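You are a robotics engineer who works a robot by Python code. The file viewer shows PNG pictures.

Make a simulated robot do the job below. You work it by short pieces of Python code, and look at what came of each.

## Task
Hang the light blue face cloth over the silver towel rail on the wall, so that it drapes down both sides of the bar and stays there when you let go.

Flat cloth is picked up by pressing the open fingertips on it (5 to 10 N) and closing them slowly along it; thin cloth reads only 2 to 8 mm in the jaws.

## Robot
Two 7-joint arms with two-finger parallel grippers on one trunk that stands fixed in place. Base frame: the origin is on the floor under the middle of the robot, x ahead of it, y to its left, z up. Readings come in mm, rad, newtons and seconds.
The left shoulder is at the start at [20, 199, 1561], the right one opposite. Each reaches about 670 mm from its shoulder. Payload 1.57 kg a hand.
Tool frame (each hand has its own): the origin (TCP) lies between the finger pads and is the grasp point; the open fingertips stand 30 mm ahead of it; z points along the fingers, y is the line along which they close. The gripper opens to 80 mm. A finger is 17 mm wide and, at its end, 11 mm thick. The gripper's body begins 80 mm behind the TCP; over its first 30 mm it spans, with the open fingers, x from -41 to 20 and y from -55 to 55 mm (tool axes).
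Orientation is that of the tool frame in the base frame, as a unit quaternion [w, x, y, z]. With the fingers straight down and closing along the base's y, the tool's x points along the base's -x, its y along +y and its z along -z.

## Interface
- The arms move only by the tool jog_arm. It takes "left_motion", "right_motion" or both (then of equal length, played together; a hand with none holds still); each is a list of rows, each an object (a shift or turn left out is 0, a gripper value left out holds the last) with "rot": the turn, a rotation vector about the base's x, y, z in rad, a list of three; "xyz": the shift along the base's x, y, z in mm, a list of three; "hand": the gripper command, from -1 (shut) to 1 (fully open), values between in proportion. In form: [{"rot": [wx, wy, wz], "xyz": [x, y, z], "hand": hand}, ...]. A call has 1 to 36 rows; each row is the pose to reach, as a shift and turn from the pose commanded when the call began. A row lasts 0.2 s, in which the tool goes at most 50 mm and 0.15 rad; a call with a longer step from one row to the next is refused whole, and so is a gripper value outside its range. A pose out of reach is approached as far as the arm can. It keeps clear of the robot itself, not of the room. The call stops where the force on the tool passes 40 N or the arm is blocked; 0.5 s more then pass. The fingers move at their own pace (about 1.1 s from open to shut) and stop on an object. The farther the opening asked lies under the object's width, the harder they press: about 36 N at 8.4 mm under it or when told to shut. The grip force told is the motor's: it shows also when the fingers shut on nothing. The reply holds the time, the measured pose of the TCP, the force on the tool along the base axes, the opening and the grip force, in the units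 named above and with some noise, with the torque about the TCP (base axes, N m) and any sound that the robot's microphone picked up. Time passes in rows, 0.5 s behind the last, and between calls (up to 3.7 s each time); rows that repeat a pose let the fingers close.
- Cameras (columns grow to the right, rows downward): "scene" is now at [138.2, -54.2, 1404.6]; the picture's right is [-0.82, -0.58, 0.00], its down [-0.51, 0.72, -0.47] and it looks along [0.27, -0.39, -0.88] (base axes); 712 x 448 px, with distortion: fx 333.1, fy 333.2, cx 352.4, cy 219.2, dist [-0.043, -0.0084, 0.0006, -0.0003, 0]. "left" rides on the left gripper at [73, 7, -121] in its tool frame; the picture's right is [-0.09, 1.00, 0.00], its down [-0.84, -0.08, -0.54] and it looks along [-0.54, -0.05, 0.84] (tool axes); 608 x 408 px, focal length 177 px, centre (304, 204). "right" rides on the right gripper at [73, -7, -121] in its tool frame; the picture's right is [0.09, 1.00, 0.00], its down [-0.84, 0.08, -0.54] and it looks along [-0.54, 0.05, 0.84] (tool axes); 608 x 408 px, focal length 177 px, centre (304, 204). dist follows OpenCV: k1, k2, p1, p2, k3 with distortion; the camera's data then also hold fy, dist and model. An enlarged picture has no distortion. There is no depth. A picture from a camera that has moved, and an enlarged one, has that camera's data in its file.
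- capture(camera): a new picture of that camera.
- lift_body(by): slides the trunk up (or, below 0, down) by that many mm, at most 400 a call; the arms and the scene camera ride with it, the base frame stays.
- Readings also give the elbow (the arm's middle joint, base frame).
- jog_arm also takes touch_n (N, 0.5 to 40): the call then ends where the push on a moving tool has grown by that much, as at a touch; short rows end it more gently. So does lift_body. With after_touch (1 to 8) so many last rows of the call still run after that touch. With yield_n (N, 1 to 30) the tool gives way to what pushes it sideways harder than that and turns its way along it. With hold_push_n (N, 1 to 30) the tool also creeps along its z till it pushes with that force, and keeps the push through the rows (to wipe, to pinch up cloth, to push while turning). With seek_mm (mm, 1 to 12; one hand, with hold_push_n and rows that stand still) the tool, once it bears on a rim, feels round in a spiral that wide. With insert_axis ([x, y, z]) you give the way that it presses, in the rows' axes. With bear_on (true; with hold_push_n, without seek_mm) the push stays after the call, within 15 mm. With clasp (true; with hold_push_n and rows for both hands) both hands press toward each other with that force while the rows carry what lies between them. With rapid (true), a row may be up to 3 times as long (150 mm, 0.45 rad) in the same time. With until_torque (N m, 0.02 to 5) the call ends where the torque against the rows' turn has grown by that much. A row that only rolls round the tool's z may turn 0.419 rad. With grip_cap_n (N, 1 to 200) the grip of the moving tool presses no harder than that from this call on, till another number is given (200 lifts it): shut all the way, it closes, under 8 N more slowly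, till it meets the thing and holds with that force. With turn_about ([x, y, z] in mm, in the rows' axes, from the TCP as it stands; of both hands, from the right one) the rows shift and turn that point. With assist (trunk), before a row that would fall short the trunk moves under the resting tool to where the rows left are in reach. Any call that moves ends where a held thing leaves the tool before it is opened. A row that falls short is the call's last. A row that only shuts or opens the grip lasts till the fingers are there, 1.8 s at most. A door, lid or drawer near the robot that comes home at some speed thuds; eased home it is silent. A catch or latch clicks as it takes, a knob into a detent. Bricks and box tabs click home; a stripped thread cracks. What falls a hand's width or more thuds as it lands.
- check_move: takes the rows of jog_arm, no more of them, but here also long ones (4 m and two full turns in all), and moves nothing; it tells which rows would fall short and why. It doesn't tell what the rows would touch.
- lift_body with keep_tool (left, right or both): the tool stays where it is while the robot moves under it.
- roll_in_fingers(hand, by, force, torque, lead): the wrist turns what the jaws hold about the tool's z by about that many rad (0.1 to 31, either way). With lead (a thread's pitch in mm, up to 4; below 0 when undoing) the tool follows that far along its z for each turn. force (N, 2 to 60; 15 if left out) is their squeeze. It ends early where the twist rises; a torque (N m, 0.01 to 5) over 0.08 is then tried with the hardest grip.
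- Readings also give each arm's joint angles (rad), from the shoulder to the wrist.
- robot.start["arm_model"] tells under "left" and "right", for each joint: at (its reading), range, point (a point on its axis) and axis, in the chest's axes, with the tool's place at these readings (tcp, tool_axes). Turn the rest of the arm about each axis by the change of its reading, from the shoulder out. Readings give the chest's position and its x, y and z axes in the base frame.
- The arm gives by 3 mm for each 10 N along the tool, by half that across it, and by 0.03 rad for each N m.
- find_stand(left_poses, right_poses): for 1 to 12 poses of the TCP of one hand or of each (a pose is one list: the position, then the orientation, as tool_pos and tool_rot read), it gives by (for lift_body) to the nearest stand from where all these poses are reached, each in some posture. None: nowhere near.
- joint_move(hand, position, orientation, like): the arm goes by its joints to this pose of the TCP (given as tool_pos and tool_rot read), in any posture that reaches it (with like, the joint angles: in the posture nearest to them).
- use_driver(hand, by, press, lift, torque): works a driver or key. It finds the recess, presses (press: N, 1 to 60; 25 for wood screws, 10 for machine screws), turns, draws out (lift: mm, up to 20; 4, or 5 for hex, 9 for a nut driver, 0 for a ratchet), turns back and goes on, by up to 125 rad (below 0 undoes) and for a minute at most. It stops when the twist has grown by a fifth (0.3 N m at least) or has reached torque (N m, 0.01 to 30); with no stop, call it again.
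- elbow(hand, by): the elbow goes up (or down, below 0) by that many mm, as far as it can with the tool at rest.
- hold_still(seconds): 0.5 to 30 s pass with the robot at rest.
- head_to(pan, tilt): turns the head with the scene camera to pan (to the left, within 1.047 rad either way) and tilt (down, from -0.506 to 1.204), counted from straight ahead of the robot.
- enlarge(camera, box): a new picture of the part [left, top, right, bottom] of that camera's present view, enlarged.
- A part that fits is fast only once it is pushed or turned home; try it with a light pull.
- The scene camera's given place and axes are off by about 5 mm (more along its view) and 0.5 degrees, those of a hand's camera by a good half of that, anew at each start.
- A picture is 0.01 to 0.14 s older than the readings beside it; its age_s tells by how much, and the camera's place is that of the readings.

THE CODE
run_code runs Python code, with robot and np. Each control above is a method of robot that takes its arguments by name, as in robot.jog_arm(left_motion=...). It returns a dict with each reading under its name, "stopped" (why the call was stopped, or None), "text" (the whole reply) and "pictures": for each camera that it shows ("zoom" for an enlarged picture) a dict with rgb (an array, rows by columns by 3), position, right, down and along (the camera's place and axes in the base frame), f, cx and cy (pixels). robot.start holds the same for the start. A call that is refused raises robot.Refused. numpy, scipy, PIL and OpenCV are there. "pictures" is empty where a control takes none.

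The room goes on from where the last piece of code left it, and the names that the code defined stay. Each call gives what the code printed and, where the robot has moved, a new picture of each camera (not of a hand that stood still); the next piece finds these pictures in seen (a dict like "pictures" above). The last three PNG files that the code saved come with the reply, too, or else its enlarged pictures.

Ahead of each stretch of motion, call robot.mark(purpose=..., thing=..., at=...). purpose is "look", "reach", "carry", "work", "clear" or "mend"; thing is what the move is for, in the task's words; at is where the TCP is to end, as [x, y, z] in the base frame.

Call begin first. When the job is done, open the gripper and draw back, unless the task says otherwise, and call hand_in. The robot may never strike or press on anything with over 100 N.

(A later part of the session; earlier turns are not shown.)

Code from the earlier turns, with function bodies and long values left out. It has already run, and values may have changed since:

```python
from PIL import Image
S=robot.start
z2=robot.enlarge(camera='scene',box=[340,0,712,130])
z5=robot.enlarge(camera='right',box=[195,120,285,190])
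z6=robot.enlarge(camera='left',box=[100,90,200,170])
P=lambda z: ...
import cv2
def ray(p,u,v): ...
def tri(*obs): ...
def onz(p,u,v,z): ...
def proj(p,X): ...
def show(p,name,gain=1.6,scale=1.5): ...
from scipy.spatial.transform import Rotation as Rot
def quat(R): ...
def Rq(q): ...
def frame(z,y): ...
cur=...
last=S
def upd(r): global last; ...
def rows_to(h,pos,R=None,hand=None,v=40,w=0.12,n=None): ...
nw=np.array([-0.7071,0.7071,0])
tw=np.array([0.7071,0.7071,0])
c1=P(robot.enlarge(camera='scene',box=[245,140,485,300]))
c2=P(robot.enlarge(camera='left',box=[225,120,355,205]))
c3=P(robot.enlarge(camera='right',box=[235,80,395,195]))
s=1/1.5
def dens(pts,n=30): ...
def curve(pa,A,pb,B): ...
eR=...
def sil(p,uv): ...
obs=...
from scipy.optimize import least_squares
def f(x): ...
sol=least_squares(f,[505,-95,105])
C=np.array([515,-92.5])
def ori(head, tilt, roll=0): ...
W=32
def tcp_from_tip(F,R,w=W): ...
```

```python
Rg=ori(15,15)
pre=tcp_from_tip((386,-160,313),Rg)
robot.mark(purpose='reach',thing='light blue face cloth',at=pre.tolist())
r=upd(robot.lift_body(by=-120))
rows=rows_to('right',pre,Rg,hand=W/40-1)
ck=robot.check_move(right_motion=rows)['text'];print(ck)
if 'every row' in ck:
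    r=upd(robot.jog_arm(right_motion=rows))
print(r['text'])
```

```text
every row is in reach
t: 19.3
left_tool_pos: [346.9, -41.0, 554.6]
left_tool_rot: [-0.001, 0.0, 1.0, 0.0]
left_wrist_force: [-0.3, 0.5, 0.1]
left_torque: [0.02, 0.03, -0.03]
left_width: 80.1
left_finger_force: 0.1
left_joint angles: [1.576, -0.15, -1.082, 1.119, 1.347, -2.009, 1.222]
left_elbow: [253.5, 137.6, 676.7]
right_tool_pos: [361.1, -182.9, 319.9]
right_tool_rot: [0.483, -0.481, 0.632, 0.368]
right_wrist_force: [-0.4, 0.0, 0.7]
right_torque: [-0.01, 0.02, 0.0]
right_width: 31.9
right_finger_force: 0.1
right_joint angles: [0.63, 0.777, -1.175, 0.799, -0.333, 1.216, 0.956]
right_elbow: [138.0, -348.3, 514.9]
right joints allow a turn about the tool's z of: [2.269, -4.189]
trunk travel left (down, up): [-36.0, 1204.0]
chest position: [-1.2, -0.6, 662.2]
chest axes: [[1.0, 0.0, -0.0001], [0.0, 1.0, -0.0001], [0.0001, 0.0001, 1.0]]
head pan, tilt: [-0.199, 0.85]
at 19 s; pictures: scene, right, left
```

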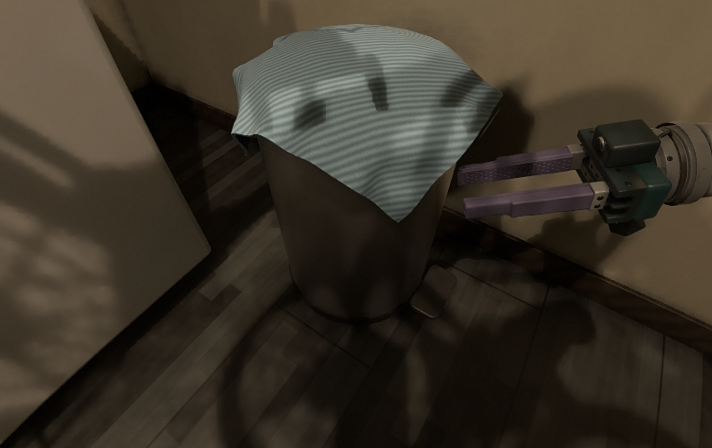

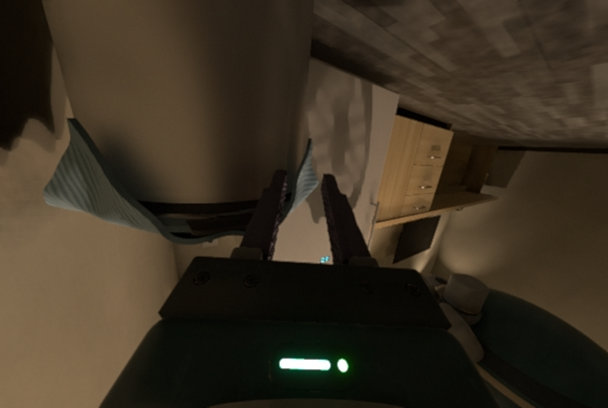

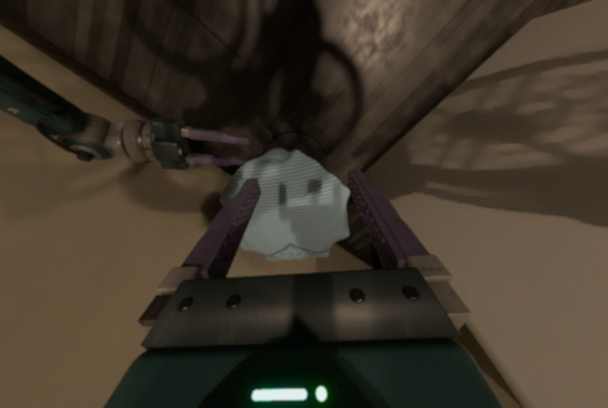

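```python
d1=P(robot.enlarge(camera='scene',box=[350,130,510,235]))
d3=P(robot.enlarge(camera='right',box=[245,125,355,225]))
p,R=cur['right']
def overlay(pic,name,pts,gain=2.2):
    show(pic,name,gain);im=np.array(Image.open(name))
    for X,col in pts:
        u,v=proj(pic,X)*1.5;cv2.circle(im,(int(round(u)),int(round(v))),3,col,-1)
    Image.fromarray(im).save(name)
tips=[(p+R@np.array([a,b,30]),(255,255,0)) for a in (-8.5,8.5) for b in (-16,16)]
pts=tips+[(e,(255,0,0)) for e in eR]+[((380.5,-102.8,270.9),(0,255,0))]
overlay(d1,'d1.png',pts);overlay(d3,'d3.png',pts,2.8)
print(d3['position'])
```

```text
[ 333.  -316.8  282.4]
at 19 s; pictures: d1.png, d3.png
```

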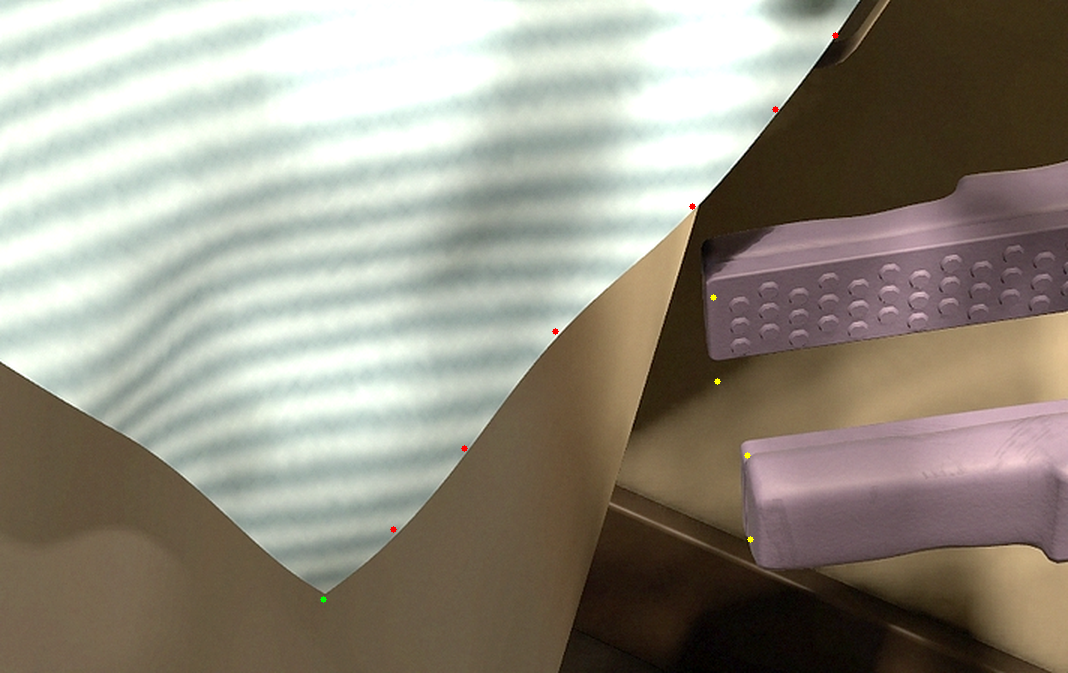

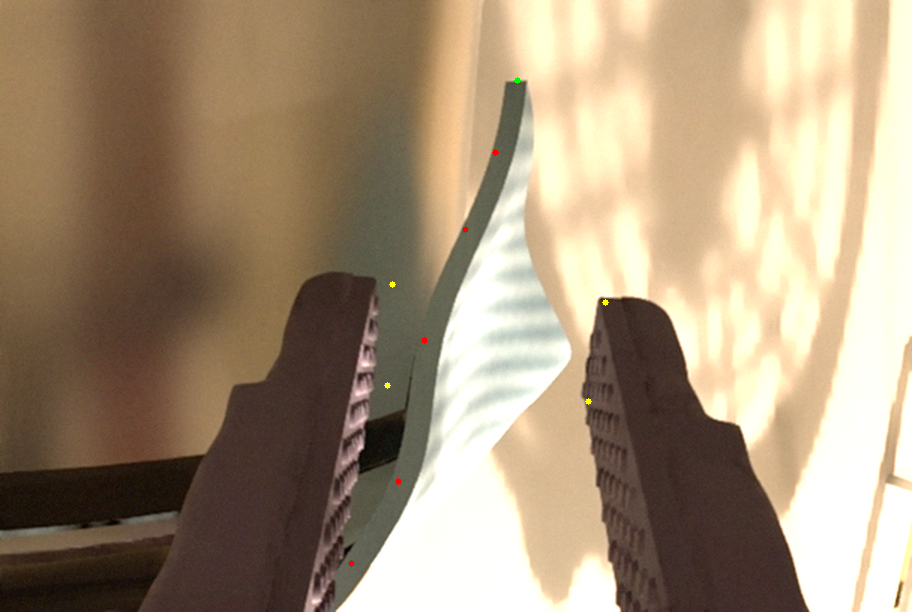

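```python
for uv in [(483,5),(474,150)]:
    o,d=sil(d3,uv);d2=d[:2]/np.linalg.norm(d[:2]);q=C-o[:2];print('bin radius seen',abs(q[0]*d2[1]-q[1]*d2[0]))
from scipy.interpolate import PchipInterpolator
Fs=np.array([(384.5,-159,312.5),(388.5,-142,312),(386.5,-130,311),(381,-115,309),(376,-93,306)])
ip=PchipInterpolator(Fs[:,1],Fs)
path=[tcp_from_tip(ip(y),Rg) for y in np.linspace(-159,-93,15)[1:]]
p0=cur['right'][0]
print(pre,p0)
robot.mark(purpose='reach',thing='corner of the light blue face cloth',at=path[-1].tolist())
r=upd(robot.jog_arm(right_motion=[{'xyz':(q-p0).tolist()} for q in path],touch_n=4));print(r['text'])
e1=P(robot.enlarge(camera='scene',box=[330,130,490,235]))
e3=P(robot.enlarge(camera='right',box=[235,125,375,265]))
show(e1,'e1.png',1.8);show(e3,'e3.png',2.4)
```

```text
bin radius seen 120.02336458254193
bin radius seen 120.70326120869612
[ 363.045 -183.849  320.765] [ 361.1 -182.9  319.9]
t: 22.6
left_tool_pos: [347.0, -40.8, 554.6]
left_tool_rot: [-0.001, 0.0, 1.0, 0.0]
left_wrist_force: [-0.3, -0.4, 0.1]
left_torque: [0.01, -0.02, 0.02]
left_width: 80.1
left_finger_force: 0.0
left_joint angles: [1.574, -0.15, -1.082, 1.119, 1.347, -2.009, 1.222]
left_elbow: [253.5, 137.6, 676.7]
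right_tool_pos: [354.5, -117.3, 312.6]
right_tool_rot: [0.483, -0.481, 0.632, 0.367]
right_wrist_force: [0.7, -0.2, 0.6]
right_torque: [0.01, -0.03, -0.01]
right_width: 31.9
right_finger_force: 0.0
right_joint angles: [0.567, 0.763, -1.185, 1.077, -0.351, 0.935, 0.983]
right_elbow: [130.0, -348.4, 504.2]
right joints allow a turn about the tool's z of: [2.443, -4.363]
trunk travel left (down, up): [-36.0, 1204.0]
chest position: [-1.1, -0.4, 662.2]
chest axes: [[1.0, 0.0, 0.0], [0.0, 1.0, 0.0001], [0.0, -0.0001, 1.0]]
head pan, tilt: [-0.199, 0.85]
at 23 s; pictures: scene, right, e1.png, e3.png
```

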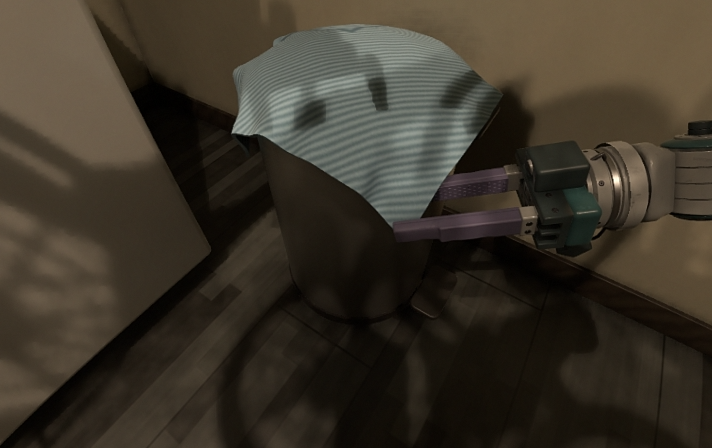

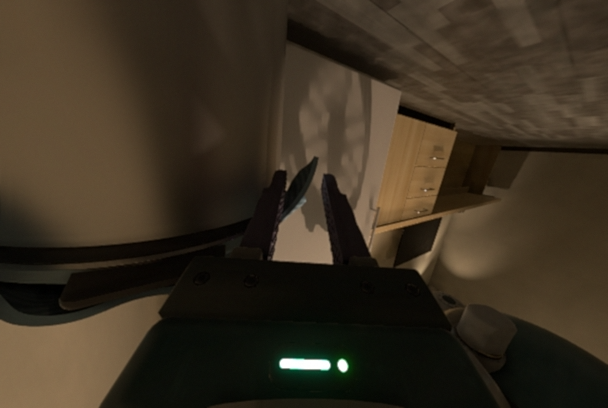

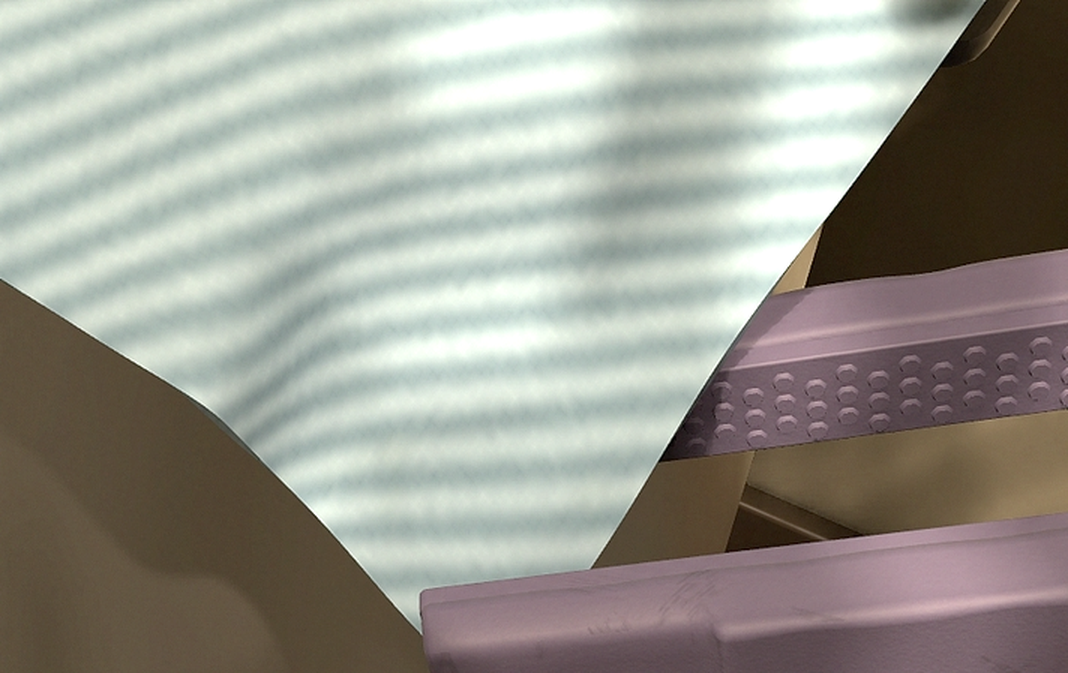

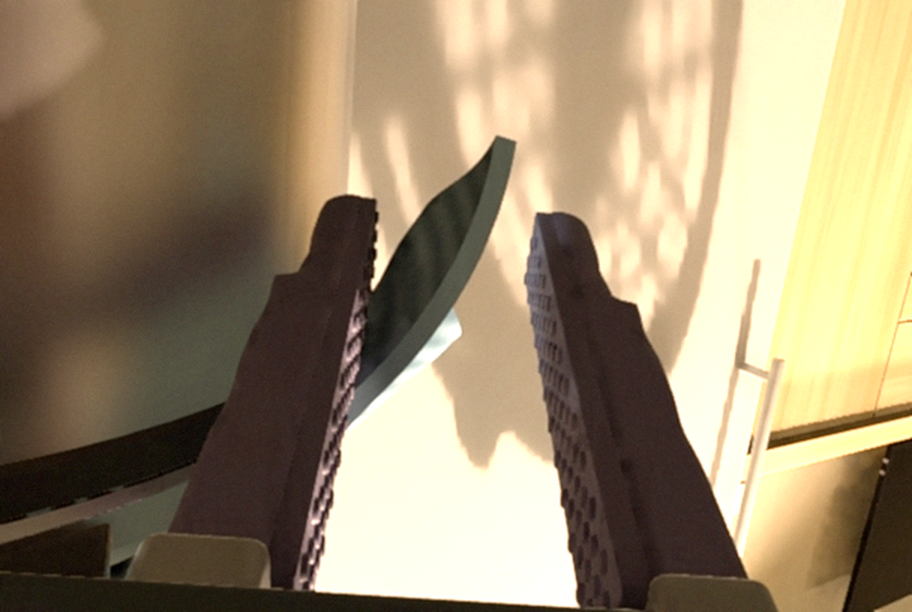

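```python
p0=cur['right'][0]
robot.mark(purpose='reach',thing='corner of the light blue face cloth',at=(p0+[1,14,13]).tolist())
rows=[{'xyz':[0,5,4]},{'xyz':[0.5,10,9]},{'xyz':[1,14,13],'hand':-0.5},{'xyz':[1,14,13],'hand':-1},{'xyz':[1,14,13],'hand':-1}]
r=upd(robot.jog_arm(right_motion=rows))
def brief(r): print({k:r.get(k) for k in ('stopped','right_tool_pos','right_tool_rot','right_wrist_force','right_width','right_finger_force','right_joint angles','right_elbow','chest position')})
brief(r)
e1=P(robot.enlarge(camera='scene',box=[310,130,490,255]))
e3=P(robot.enlarge(camera='right',box=[235,125,375,265]))
show(e1,'e1.png',1.8);show(e3,'e3.png',2.4)
```

```text
{'stopped': None, 'right_tool_pos': [355.7, -103.8, 325.1], 'right_tool_rot': [0.483, -0.481, 0.632, 0.367], 'right_wrist_force': [0.3, -0.6, -0.2], 'right_width': 3.3, 'right_finger_force': 13.7, 'right_joint angles': [0.583, 0.792, -1.197, 1.194, -0.365, 0.85, 1.035], 'right_elbow': [130.5, -354.3, 509.6], 'chest position': [-1.1, -0.5, 662.2]}
at 29 s; pictures: scene, right, e1.png, e3.png
```

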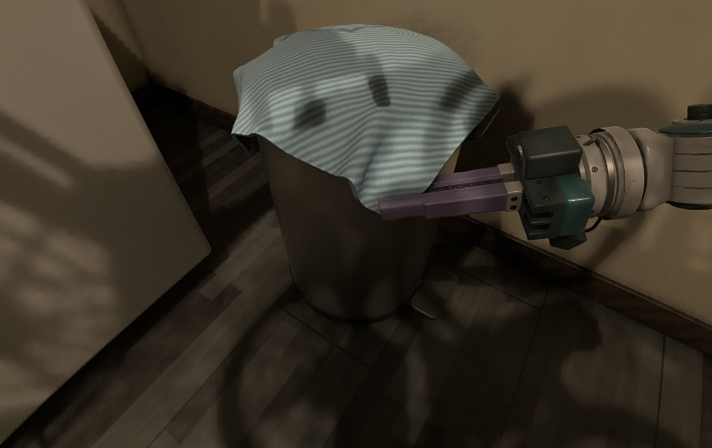

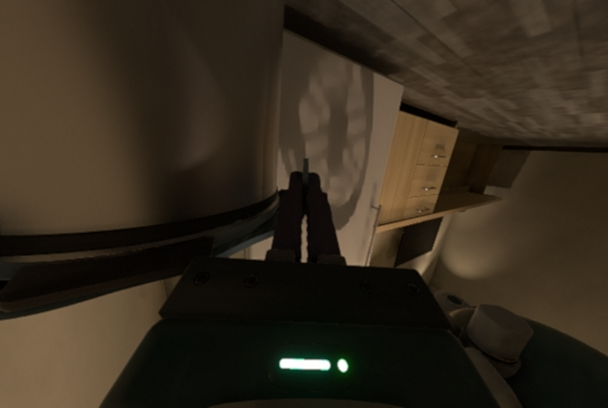

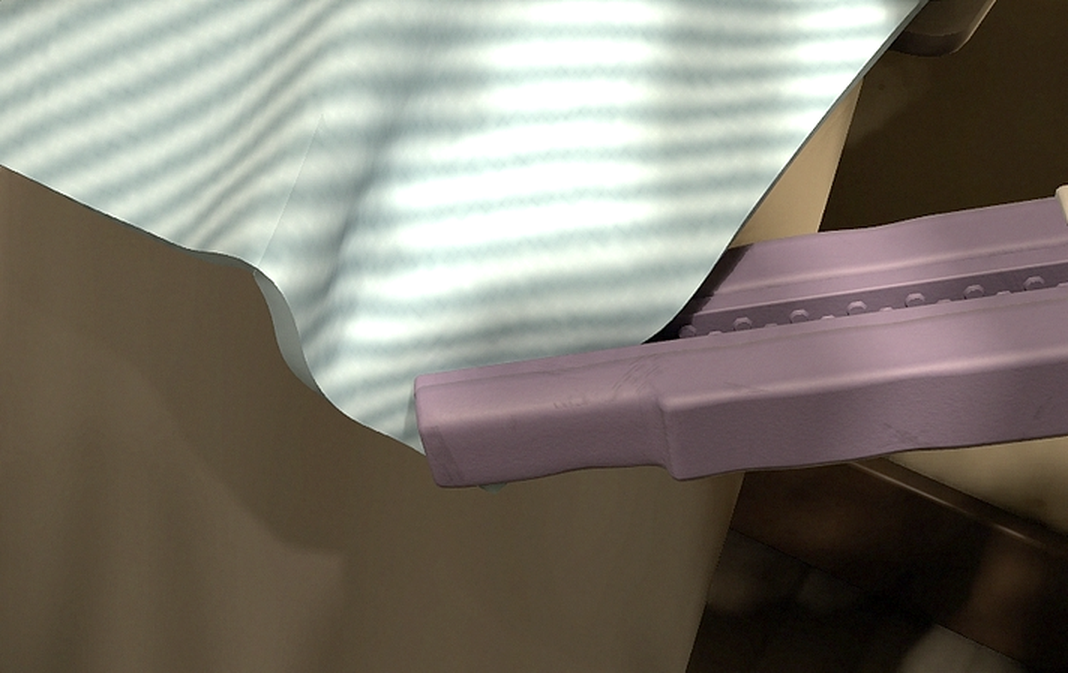

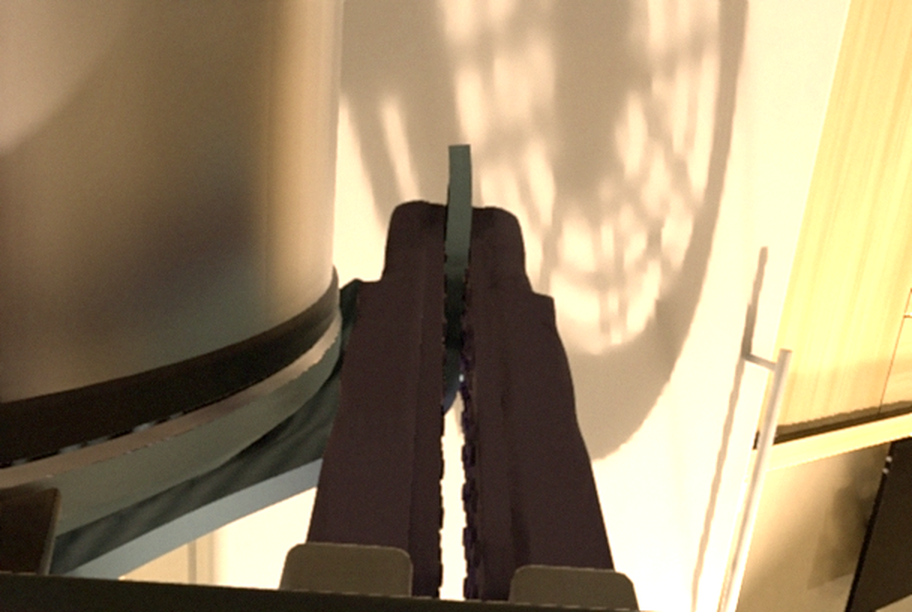

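```python
from scipy.spatial.transform import Slerp, RotationSpline
def flow(h,way,v=35,w=0.12,hand=None):
    # smooth path through waypoints [(pos,R),...]
    p0,R0=cur[h]
    Ps=np.array([p0]+[np.array(a,float) for a,_ in way]);Rs=Rot.from_matrix(np.array([R0]+[b for _,b in way]))
    seg=[max(np.linalg.norm(Ps[i+1]-Ps[i])/v,(Rs[i+1]*Rs[i].inv()).magnitude()/w) for i in range(len(way))]
    u=np.r_[0,np.cumsum(seg)];ip=PchipInterpolator(u,Ps);sl=Slerp(u,Rs)
    n=int(np.ceil(u[-1]+2));ramp=min(0.5,2/n)
    t=np.linspace(0,1,401);vel=np.minimum(1,np.minimum(t,1-t)/ramp);ss=np.cumsum(vel);ss/=ss[-1]
    out=[]
    for i in range(1,n+1):
        k=min(float(np.interp(i/n,t,ss))*u[-1],u[-1])
        row={'xyz':(ip(k)-p0).tolist(),'rot':(sl(k)*Rs[0].inv()).as_rotvec().tolist()}
        if hand is not None: row['hand']=hand
        out.append(row)
    return out
def W3(t,n,z): return t*tw+n*nw+np.array([0,0,z])
def chk(way,dz=0):
    p0,R0=cur['right']
    return robot.check_move(right_motion=[{'xyz':(np.array(a,float)-p0).tolist(),'rot':Rot.from_matrix(b@R0.T).as_rotvec().tolist()} for a,b in way])['text']
peel=[((352,-104,385),ori(18,10,55)),((385,-108,440),ori(25,5,110)),((415,-112,460),ori(32,0,150))]
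print(chk(peel))
off=np.array([0,0,-(1460-662)])
for name,hd,t in [('A',70,-250),('A',80,-280),('A',80,-220),('B',190,-380)]:
  for ro in (150,180):
    way=peel+[((340,-380,560),ori((32+hd)/2,0,ro)),(W3(t,-565,1510)+off,ori(hd,0,ro)),(W3(t,-565,1280)+off,ori(hd,0,ro))]
    print(name,hd,t,ro,chk(way))
```

```text
every row is in reach
A 70 -250 150 right hand would fall short: row 4, 5, 6 (row 4: joint 3, 7 at its end (1 is at the shoulder); short by 173.0 mm and 0.244 rad; no clear posture reaches the last pose from here; it does with the tool turned by [-0.017, 0.07, -0.244] rad about the base axes; with assist the robot looks for a place from which the rows are in reach)
A 70 -250 180 right hand would fall short: row 6 (row 6: joint 3 at its end (1 is at the shoulder); short by 61.0 mm and 0.0 rad; no clear posture reaches the last pose from here; it does with the tool turned by [0.0, 0.0, -0.524] rad about the base axes; with assist the robot looks for a place from which the rows are in reach)
A 80 -280 150 right hand would fall short: row 4, 5, 6 (row 4: joint 3, 7 at its end (1 is at the shoulder); short by 158.0 mm and 0.297 rad; no clear posture reaches the last pose from here; it does with the tool turned by [-0.017, 0.07, -0.244] rad about the base axes; with assist the robot looks for a place from which the rows are in reach)
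A 80 -280 180 right hand would fall short: row 6 (row 6: the arm is stretched; short by 19.0 mm and 0.0 rad; no clear posture reaches the last pose from here; it does with the tool turned by [0.0, 0.0, -0.262] rad about the base axes; with assist the robot looks for a place from which the rows are in reach)
A 80 -220 150 right hand would fall short: row 4, 5, 6 (row 4: joint 3, 7 at its end (1 is at the shoulder); short by 158.0 mm and 0.297 rad; another posture of the arm reaches the last pose; with assist the robot looks for a place from which the rows are in reach)
A 80 -220 180 every row is in reach
B 190 -380 150 right hand would fall short: row 4, 5 (row 4: joint 4 at its end (1 is at the shoulder); short by 10.0 mm and 0.052 rad; another posture of the arm reaches the last pose; with assist the robot looks for a place from which the rows are in reach)
B 190 -380 180 right hand would fall short: row 4, 5, 6 (row 4: the arm would meet the robot's body; short by 123.0 mm and 2.199 rad; another posture of the arm reaches the last pose; with assist the robot looks for a place from which the rows are in reach)
at 29 s; pictures: scene
```

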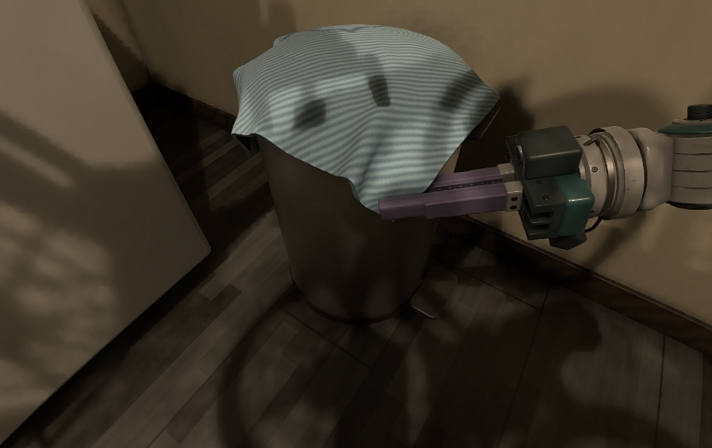

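```python
M=S['arm_model']['right'];q_at=np.array(M['at']);rng=np.array(M['range']);PT=np.array(M['point']);AX=np.array(M['axis'])
def fk(q):
    R=np.eye(3);t=np.zeros(3);pts=[]
    for i in range(7):
        pts.append(R@PT[i]+t)
        Ri=Rot.from_rotvec(AX[i]*(q[i]-q_at[i])).as_matrix()
        t=t+R@(PT[i]-Ri@PT[i]);R=R@Ri
    return R@np.array(M['tcp'])+t,R@np.array(M['tool_axes']).T,pts
qn=np.array(last['right_joint angles']);print(fk(qn)[0]+last['chest position'],cur['right'][0]);print(fk(qn)[1],cur['right'][1])
def ik(pos,R,zc,q0,wq=2):
    def f(q):
        p,Rr,_=fk(q)
        return np.r_[p+[0,0,zc]-pos,200*Rot.from_matrix(Rr@R.T).as_rotvec(),wq*(q-q0)]
    s_=least_squares(f,np.clip(q0,rng[:,0]+.06,rng[:,1]-.06),bounds=(rng[:,0]+.05,rng[:,1]-.05))
    return s_.x,np.linalg.norm(s_.fun[:6])
q=qn
for a,b in peel:
    q,e=ik(np.array(a),b,662,q);print(q,round(e,1))
qp=q
for hd,t,ro in [(80,-230,150),(80,-230,180),(90,-250,150),(100,-250,150),(135,-300,150),(135,-300,180),(170,-330,150),(170,-330,180),(190,-380,180),(190,-380,150),(190,-380,120)]:
    q=qp
    for k in np.linspace(0.2,1,5):
        q,e=ik((1-k)*np.array([415,-112,1358])+k*W3(t,-565,1510),ori(32+(hd-32)*k,0,150+(ro-150)*k),1560,q)
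    q2,e2=ik(W3(t,-565,1300),ori(hd,0,ro),1500,q)
    print(hd,t,ro,q,round(e,1),q2,round(e2,1),fk(q2)[2][3])
```

```text
[ 354.559 -104.555  326.773] [ 355.7 -103.8  325.1]
[[-0.069 -0.964  0.256]
 [-0.253  0.265  0.931]
 [-0.965 -0.    -0.262]] [[-0.07  -0.964  0.258]
 [-0.254  0.267  0.93 ]
 [-0.965 -0.001 -0.263]]
[ 0.7    0.977 -1.365  1.487 -0.068  0.72   1.882] 0.0
[ 0.883  1.044 -1.498  1.606  0.248  0.617  2.704] 0.0
[ 1.235  0.982 -1.975  1.589  0.889  0.716  2.952] 0.1
80 -230 150 [-0.003  2.139 -1.541  1.645  1.571  1.609  2.952] 53.9 [-0.544  1.661 -1.071  1.216  1.562  1.613  2.952] 35.5 [  30.049 -439.234   -7.65 ]
80 -230 180 [ 2.023  2.195 -1.789  1.26   2.812 -1.091  1.646] 0.2 [ 2.624  2.242 -2.318  0.756  2.671 -1.352  1.278] 0.1 [ -30.845 -398.114 -125.085]
90 -250 150 [ 0.266  2.183 -1.656  1.714  1.571  1.413  2.952] 41.4 [ 0.501  1.668 -2.029  1.26   1.577  1.517  2.952] 22.6 [   9.942 -439.285   -5.642]
100 -250 150 [ 0.493  2.26  -1.683  1.809  1.57   1.165  2.952] 19.5 [ 0.523  1.689 -2.028  1.328  1.665  1.464  2.952] 0.6 [   7.578 -439.236   -1.487]
135 -300 150 [ 1.001  2.409 -1.712  2.127  2.328  0.774  2.126] 0.0 [ 0.969  1.838 -2.243  1.771  2.214  1.343  2.4  ] 0.1 [ -24.961 -435.061   11.153]
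135 -300 180 [ 1.049  2.414 -1.722  2.127  2.337  0.746  2.61 ] 0.0 [ 1.057  1.858 -2.3    1.771  2.194  1.316  2.903] 0.1 [ -31.256 -433.869    8.965]
170 -330 150 [ 2.453  2.393 -2.13   2.192  2.812  1.303  0.601] 0.6 [ 1.608  1.795 -2.516  1.86   2.812  1.589  1.901] 6.4 [ -17.504 -435.549  -22.549]
170 -330 180 [ 2.455  2.394 -2.131  2.192  2.812  1.303  1.122] 0.5 [ 1.608  1.795 -2.516  1.86   2.812  1.589  2.425] 6.4 [ -17.49  -435.551  -22.545]
190 -380 180 [ 2.311  2.114 -2.17   1.931  2.812  1.644  1.39 ] 0.1 [ 2.175  2.133 -2.516  1.778  2.812  1.507  1.889] 33.0 [ -62.314 -409.425  -82.592]
190 -380 150 [ 2.31   2.114 -2.17   1.931  2.812  1.644  0.866] 0.1 [ 2.175  2.133 -2.516  1.778  2.812  1.507  1.366] 33.0 [ -62.313 -409.431  -82.576]
190 -380 120 [ 2.31   2.114 -2.169  1.931  2.812  1.644  0.343] 0.1 [ 2.175  2.133 -2.516  1.778  2.812  1.507  0.842] 33.0 [ -62.306 -409.439  -82.563]
at 29 s; pictures: none, as the robot has not moved
```

```python
def swing(hd0,ro0,p0,hd1,ro1,p1,n=4,tilt=0):
    # wrist moves on an arc about the shoulder
    sh=np.array([20,-199.]);w0=np.array(p0,float)-210*ori(hd0,0)[:,2];w1=np.array(p1,float)-210*ori(hd1,tilt)[:,2]
    a0,a1=[np.arctan2(*(w[:2]-sh)[::-1]) for w in (w0,w1)];r0,r1=[np.linalg.norm(w[:2]-sh) for w in (w0,w1)]
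    out=[]
    for k in np.linspace(0,1,n+1)[1:]:
        a=a0+(a1-a0)*k;rr=r0+(r1-r0)*k;R=ori(hd0+(hd1-hd0)*k,tilt*k,ro0+(ro1-ro0)*k)
        out.append((np.r_[sh+rr*np.array([np.cos(a),np.sin(a)]),w0[2]+(w1[2]-w0[2])*k]+210*R[:,2],R))
    return out
for hd,t in [(85,-230),(100,-250),(135,-300),(165,-380),(190,-430)]:
  for ro in (120,150,180):
    for rel in (-200,-50):
        way=peel+swing(32,150,peel[-1][0],hd,ro,W3(t,-565,662+rel))
        print(hd,ro,rel,chk(way)[:190])
```

```text
85 120 -200 every row is in reach
85 120 -50 right hand would fall short: row 5, 6, 7 (row 5: joint 3, 7 at its end (1 is at the shoulder); short by 42.0 mm and 0.087 rad; another posture of the arm reaches the last pose; with assist t
85 150 -200 right hand would fall short: row 6, 7 (row 6: joint 3, 7 at its end (1 is at the shoulder); short by 132.0 mm and 0.279 rad; another posture of the arm reaches the last pose; with assist the
85 150 -50 right hand would fall short: row 5, 6, 7 (row 5: joint 3, 7 at its end (1 is at the shoulder); short by 102.0 mm and 0.227 rad; another posture of the arm reaches the last pose; with assist 
85 180 -200 right hand would fall short: row 5, 6, 7 (row 5: joint 3, 7 at its end (1 is at the shoulder); short by 129.0 mm and 0.314 rad; another posture of the arm reaches the last pose; with assist 
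85 180 -50 right hand would fall short: row 4, 5, 6, 7 (row 4: joint 3, 7 at its end (1 is at the shoulder); short by 23.0 mm and 0.035 rad; another posture of the arm reaches the last pose; with assis
100 120 -200 every row is in reach
100 120 -50 right hand would fall short: row 7 (row 7: the arm would meet the robot's body; short by 79.0 mm and 0.209 rad; another posture of the arm reaches the last pose; with assist the robot looks 
100 150 -200 every row is in reach
100 150 -50 right hand would fall short: row 5, 6, 7 (row 5: joint 3, 7 at its end (1 is at the shoulder); short by 66.0 mm and 0.175 rad; another posture of the arm reaches the last pose; with assist t
100 180 -200 right hand would fall short: row 5, 6, 7 (row 5: joint 3, 7 at its end (1 is at the shoulder); short by 57.0 mm and 0.157 rad; another posture of the arm reaches the last pose; with assist t
100 180 -50 right hand would fall short: row 5, 6, 7 (row 5: joint 3, 7 at its end (1 is at the shoulder); short by 128.0 mm and 0.367 rad; another posture of the arm reaches the last pose; with assist 
135 120 -200 every row is in reach
135 120 -50 every row is in reach
135 150 -200 every row is in reach
135 150 -50 every row is in reach
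135 180 -200 right hand would fall short: row 6 (row 6: the arm is stretched; short by 128.0 mm and 5.061 rad; another posture of the arm reaches the last pose; with assist the robot looks for a place fr
135 180 -50 right hand would fall short: row 6 (row 6: the arm is stretched; short by 123.0 mm and 4.712 rad; another posture of the arm reaches the last pose; with assist the robot looks for a place fr
165 120 -200 every row is in reach
165 120 -50 right hand would fall short: row 7 (row 7: the arm would meet the robot's body; short by 39.0 mm and 0.157 rad; another posture of the arm reaches the last pose; with assist the robot looks 
165 150 -200 right hand would fall short: row 7 (row 7: the arm is stretched; short by 166.0 mm and 5.288 rad; another posture of the arm reaches the last pose; with assist the robot looks for a place fr
165 150 -50 right hand would fall short: row 7 (row 7: the arm is stretched; short by 157.0 mm and 4.922 rad; another posture of the arm reaches the last pose; with assist the robot looks for a place fr
165 180 -200 right hand would fall short: row 6 (row 6: the arm is stretched; short by 159.0 mm and 5.149 rad; another posture of the arm reaches the last pose; with assist the robot looks for a place fr
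165 180 -50 right hand would fall short: row 6 (row 6: the arm is stretched; short by 153.0 mm and 4.852 rad; another posture of the arm reaches the last pose; with assist the robot looks for a place fr
190 120 -200 right hand would fall short: row 7 (row 7: the arm is stretched; short by 184.0 mm and 5.201 rad; another posture of the arm reaches the last pose; with assist the robot looks for a place fr
190 120 -50 right hand would fall short: row 7 (row 7: the arm is stretched; short by 175.0 mm and 4.852 rad; another posture of the arm reaches the last pose; with assist the robot looks for a place fr
190 150 -200 right hand would fall short: row 6 (row 6: the arm is stretched; short by 187.0 mm and 5.288 rad; another posture of the arm reaches the last pose; with assist the robot looks for a place fr
190 150 -50 right hand would fall short: row 6 (row 6: the arm is stretched; short by 180.0 mm and 5.027 rad; another posture of the arm reaches the last pose; with assist the robot looks for a place fr
190 180 -200 right hand would fall short: row 5 (row 5: the arm is stretched; short by 173.0 mm and 5.044 rad; another posture of the arm reaches the last pose; with assist the robot looks for a place fr
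190 180 -50 right hand would fall short: row 5 (row 5: the arm is stretched; short by 169.0 mm and 4.852 rad; another posture of the arm reaches the last pose; with assist the robot looks for a place fr
at 29 s; pictures: scene
```

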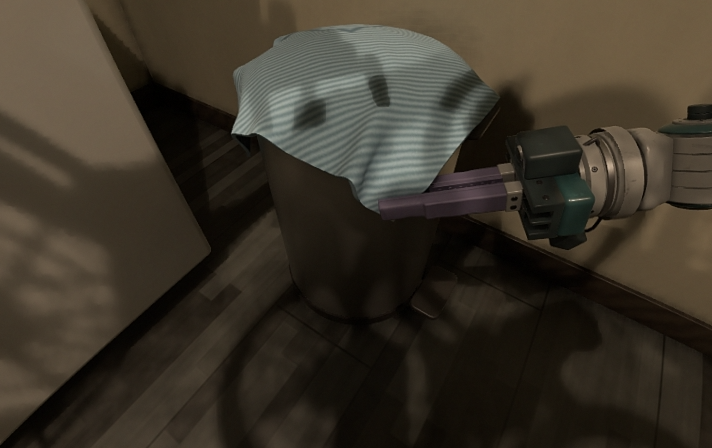

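```python
peel=[((352,-104,385),ori(18,10,55)),((380,-108,435),ori(25,5,95)),((410,-112,460),ori(30,0,115))]
rows=flow('right',peel,v=30,w=0.13)
ck=robot.check_move(right_motion=rows)['text'];print(len(rows),ck)
robot.mark(purpose='carry',thing='light blue face cloth',at=[410,-112,860])
if 'every row' in ck:
    r=upd(robot.jog_arm(right_motion=rows));brief(r)
    if r['stopped'] is None and r['right_width']>1.5:
        r=upd(robot.lift_body(by=400));brief(r)
```

```text
18 every row is in reach
{'stopped': None, 'right_tool_pos': [409.0, -112.4, 460.2], 'right_tool_rot': [0.031, 0.327, 0.625, 0.708], 'right_wrist_force': [0.4, 0.1, 0.7], 'right_width': 3.2, 'right_finger_force': 14.0, 'right_joint angles': [0.815, 1.012, -1.381, 1.58, 0.354, 0.606, 2.71], 'right_elbow': [132.7, -388.0, 562.2], 'chest position': [-1.1, -0.4, 662.2]}
{'stopped': None, 'right_tool_pos': [408.4, -113.0, 859.6], 'right_tool_rot': [0.032, 0.327, 0.625, 0.708], 'right_wrist_force': [0.3, -0.4, -0.8], 'right_width': 3.2, 'right_finger_force': 13.8, 'right_joint angles': [0.817, 1.014, -1.381, 1.583, 0.358, 0.604, 2.707], 'right_elbow': [132.7, -386.5, 961.7], 'chest position': [0.9, -0.8, 1060.6]}
at 39 s; pictures: scene, right, left
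```

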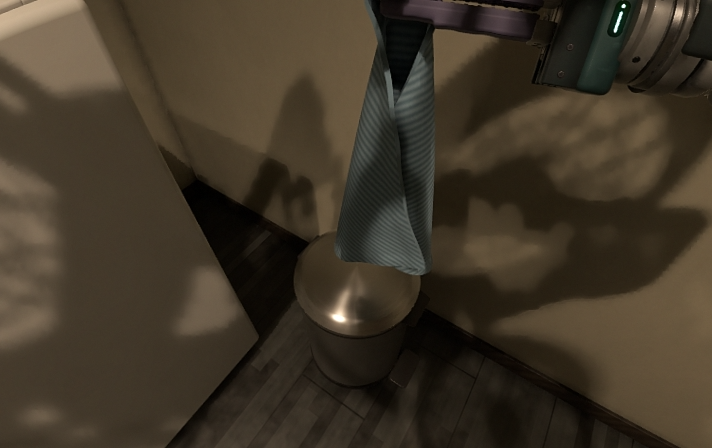

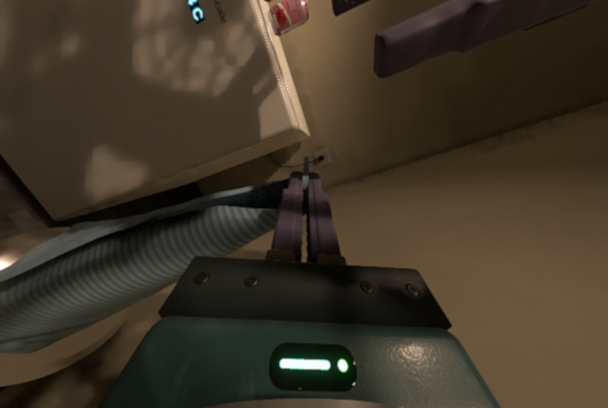

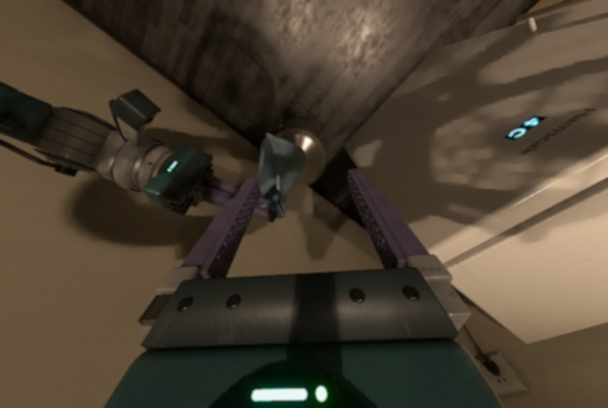

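```python
L=seen['left']
for uv in [(45,168),(95,160),(135,190),(185,212),(5,148)]:
    X=onz(L,*uv,870);print(uv,X,X@nw+533,X@tw)
f1=P(robot.enlarge(camera='scene',box=[250,0,550,300]))
f2=P(robot.enlarge(camera='left',box=[225,120,345,225]))
f3=P(robot.enlarge(camera='right',box=[0,140,340,380]))
show(f1,'f1.png',2.2);show(f2,'f2.png',2.4);show(f3,'f3.png',2.2)
```

```text
(45, 168) [ 324.332 -353.235  870.   ] 53.892086363338194 -20.43693571279185
(95, 160) [ 320.404 -285.903  870.   ] 104.28027121131424 24.395586122333395
(135, 190) [ 362.601 -263.134  870.   ] 90.54260918607497 70.33346234030024
(185, 212) [ 402.164 -214.228  870.   ] 97.14947127279311 132.8891084828085
(5, 148) [ 298.185 -377.489  870.   ] 55.23093822432918 -56.07558243072347
at 44 s; pictures: f1.png, f2.png, f3.png
```

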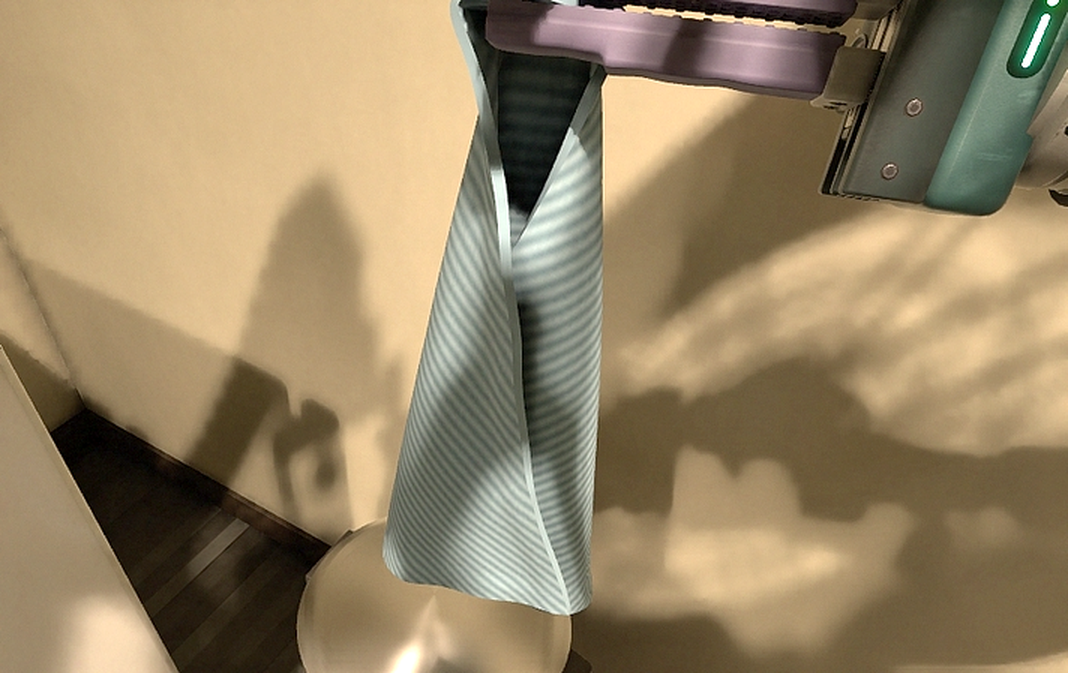

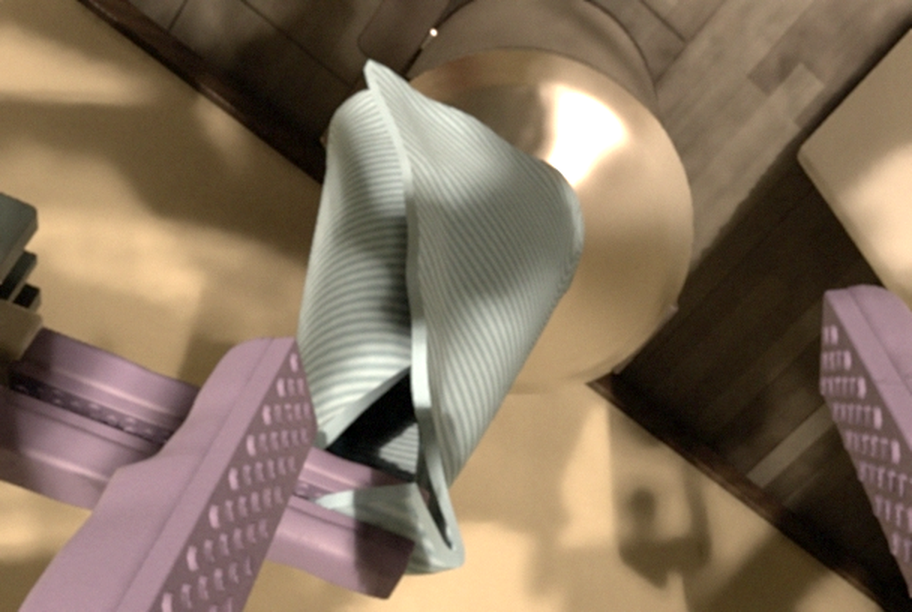

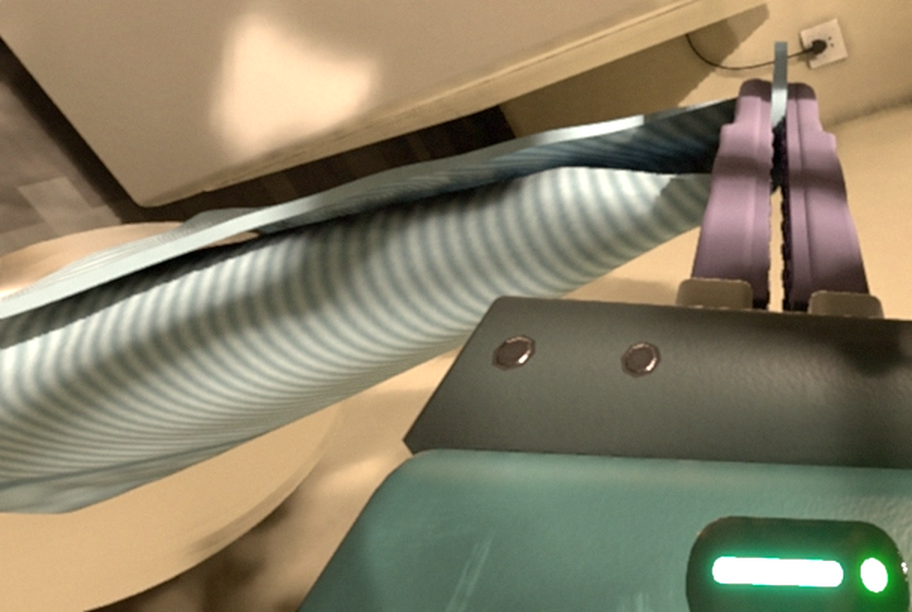

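```python
print('side corner',tri((f1,568*s,612*s),(f2,371*s,60*s)))
print('ruffle',tri((f1,387*s,565*s),(f2,582*s,230*s)))
print('ruffle2',tri((f1,591*s,600*s),(f2,335*s,110*s)))
print('top',tri((f1,455*s,5*s),(f2,460*s,560*s)))
print(f1['position'],f2['position'],f3['position'])
Rr=seen['right']
def line(p,pts,z,sc_=1):
    o=p['position'];d1_=ray(p,pts[0][0]*sc_,pts[0][1]*sc_)[1];d2_=ray(p,pts[1][0]*sc_,pts[1][1]*sc_)[1];n=np.cross(d1_,d2_)
    k=np.linalg.norm(n[:2]);return n[:2]/k,(n@o-n[2]*z)/k
import matplotlib;matplotlib.use('Agg')
```

```text
side corner (array([ 346.883, -120.705,  625.164]), array([0.532, 0.532]))
ruffle (array([453.873, -44.745, 538.994]), array([2.089, 2.089]))
ruffle2 (array([ 372.199, -148.011,  589.196]), array([0.378, 0.378]))
top (array([434.298, -77.404, 853.189]), array([0.097, 0.097]))
[178.8 -15.9 920.5] [ 272.8  -34.6 1073.9] [ 288.8 -182.5  884.2]
Traceback (most recent call last):
  File "code22", line 10, in <module>
    import matplotlib;matplotlib.use('Agg')
    ^^^^^^^^^^^^^^^^^
ModuleNotFoundError: No module named 'matplotlib'
at 44 s; pictures: none, as the robot has not moved
```

```python
im=np.full((800,800,3),255,np.uint8)
T=lambda X:(int((X[1]+200)*4),int((X[0]-320)*4))
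for g in range(0,200,20):
    cv2.line(im,(g*4,0),(g*4,800),(225,225,225));cv2.line(im,(0,g*4),(800,g*4),(225,225,225))
    cv2.putText(im,str(g-200),(g*4,12),0,.4,(0,0,0));cv2.putText(im,str(g+320),(0,g*4),0,.4,(0,0,0))
for p_,pts,col in [(f1,[(470,160),(385,545)],(255,0,0)),(f1,[(603,200),(592,590)],(255,0,0)),(f2,[(455,480),(580,255)],(0,150,0)),(f2,[(300,320),(329,125)],(0,150,0)),(f3,[(560,297),(80,508)],(0,0,255)),(f3,[(500,143),(205,212)],(0,0,255))]:
    n,c=line(p_,pts,590,s);x0=n*c;dd=np.array([-n[1],n[0]]);cv2.line(im,T(x0-1500*dd),T(x0+1500*dd),col,1)
for uv in [(568,612),(520,603),(460,590),(410,582),(387,565),(591,600)]: cv2.circle(im,T(onz(f1,uv[0]*s,uv[1]*s,585)),4,(255,0,0),-1)
for uv in [(371,60),(420,95),(480,122),(550,165),(582,230),(335,110)]: cv2.circle(im,T(onz(f2,uv[0]*s,uv[1]*s,585)),4,(0,150,0),-1)
cv2.circle(im,T(cur['right'][0]),6,(0,0,0),-1)
Image.fromarray(im).save('top.png')
```

```text
at 44 s; pictures: top.png
```

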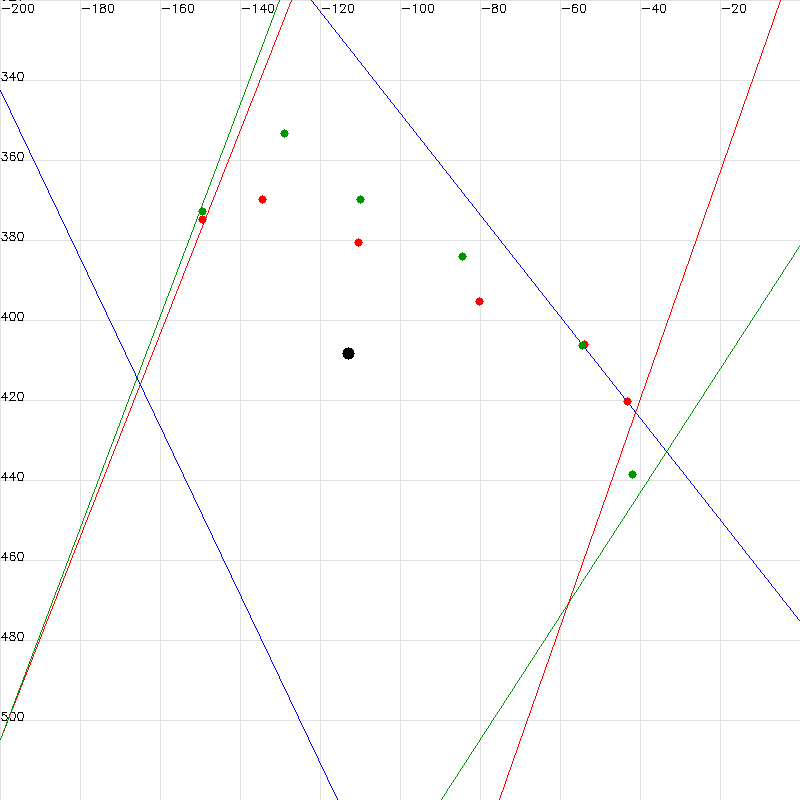

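```python
def onn(p,u,v,n):
    o,d=ray(p,u,v);return o+d*(n-o@nw)/(d@nw)
def tnz(X): return np.array([X@tw,X@nw,X[2]])
obs=[(P(z5),uv) for uv in [(210,262),(232,237),(300,352),(250,327)]]+[(P(z6),uv) for uv in [(259,288),(280,273),(374,320),(345,341),(300,329)]]+[(P(z2),uv) for uv in [(43,165),(71,139),(95,160),(62,187)]]
def f(x): return [np.linalg.norm(tnz(onn(p,*uv,x[1]))[[0,2]]-x[[0,2]])-x[3] for p,uv in obs]
sol=least_squares(f,[-64,-605,1075,25]);print(sol.x,sol.fun)
print('far rose',tnz(onz(P(z2),617,101,1075)))
zc=last['chest position'][2]
for hd,t in [(85,-250),(90,-270),(100,-290)]:
    way=swing(30,115,cur['right'][0],hd,115,W3(t,-550,zc-200))
    print(hd,t,chk(way+[(W3(t,-570,zc-200),ori(hd,0,115)),(W3(t,-570,zc-260),ori(hd,0,115))]))
```

```text
[ -64.674 -599.713 1071.794   25.288] [-1.942  1.283  0.578 -0.625 -0.252  0.647 -0.651  2.344  1.565 -1.733
 -1.526  0.858 -0.545]
far rose [-630.685 -597.592 1075.   ]
85 -250 right hand would fall short: row 6 (row 6: the arm is stretched; short by 21.0 mm and 0.0 rad; the last pose is in reach with the trunk moved by -100.0 mm; with assist the robot looks for a place from which the rows are in reach)
90 -270 right hand would fall short: row 6 (row 6: the arm is stretched; short by 16.0 mm and 0.0 rad; the last pose is in reach with the trunk moved by -100.0 mm; with assist the robot looks for a place from which the rows are in reach)
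100 -290 every row is in reach
at 45 s; pictures: scene
```

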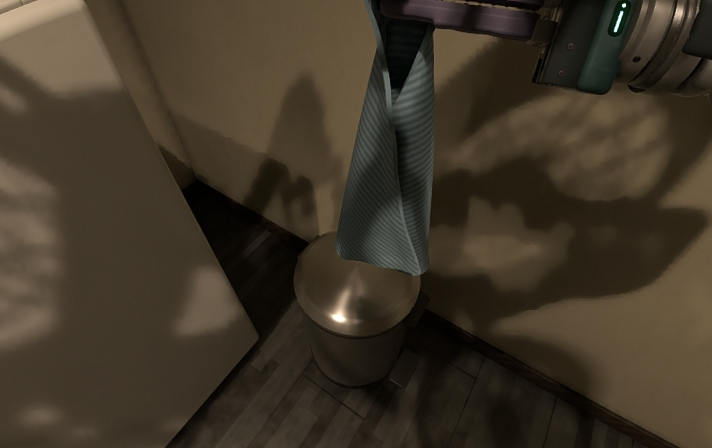

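```python
goal=W3(-245,-550,1505)
robot.mark(purpose='carry',thing='light blue face cloth',at=goal.tolist())
r=upd(robot.lift_body(by=400))
if r['stopped'] is None: r=upd(robot.lift_body(by=245))
brief(r)
if r['stopped'] is None:
    r=upd(robot.head_to(pan=-1.047,tilt=0.8))
    way=swing(30,115,cur['right'][0],86,115,goal)
    rows=flow('right',way,v=32,w=0.1)
    ck=robot.check_move(right_motion=rows)['text'];print(len(rows),ck,[tnz(a) for a,_ in way])
    if 'every row' in ck:
        r=upd(robot.jog_arm(right_motion=rows));brief(r)
```

```text
{'stopped': None, 'right_tool_pos': [410.1, -112.6, 1504.1], 'right_tool_rot': [0.033, 0.327, 0.624, 0.709], 'right_wrist_force': [0.2, -0.5, -0.4], 'right_width': 3.2, 'right_finger_force': 14.2, 'right_joint angles': [0.806, 1.012, -1.368, 1.581, 0.346, 0.602, 2.716], 'right_elbow': [133.0, -386.7, 1607.0], 'chest position': [-0.2, 0.2, 1706.9]}
19 every row is in reach [array([ 128.4  , -468.108, 1504.7  ]), array([  17.297, -536.026, 1504.8  ]), array([-111.746, -564.84 , 1504.9  ]), array([-244.995, -549.989, 1505.   ])]
{'stopped': None, 'right_tool_pos': [212.8, -560.5, 1505.2], 'right_tool_rot': [0.358, 0.585, 0.398, 0.609], 'right_wrist_force': [-0.6, 0.0, -0.8], 'right_width': 3.2, 'right_finger_force': 13.8, 'right_joint angles': [-0.021, 1.576, -1.628, 1.035, 1.553, 1.672, 2.55], 'right_elbow': [19.5, -437.5, 1683.3], 'chest position': [-0.2, 0.2, 1707.0]}
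at 61 s; pictures: scene, right, left
```

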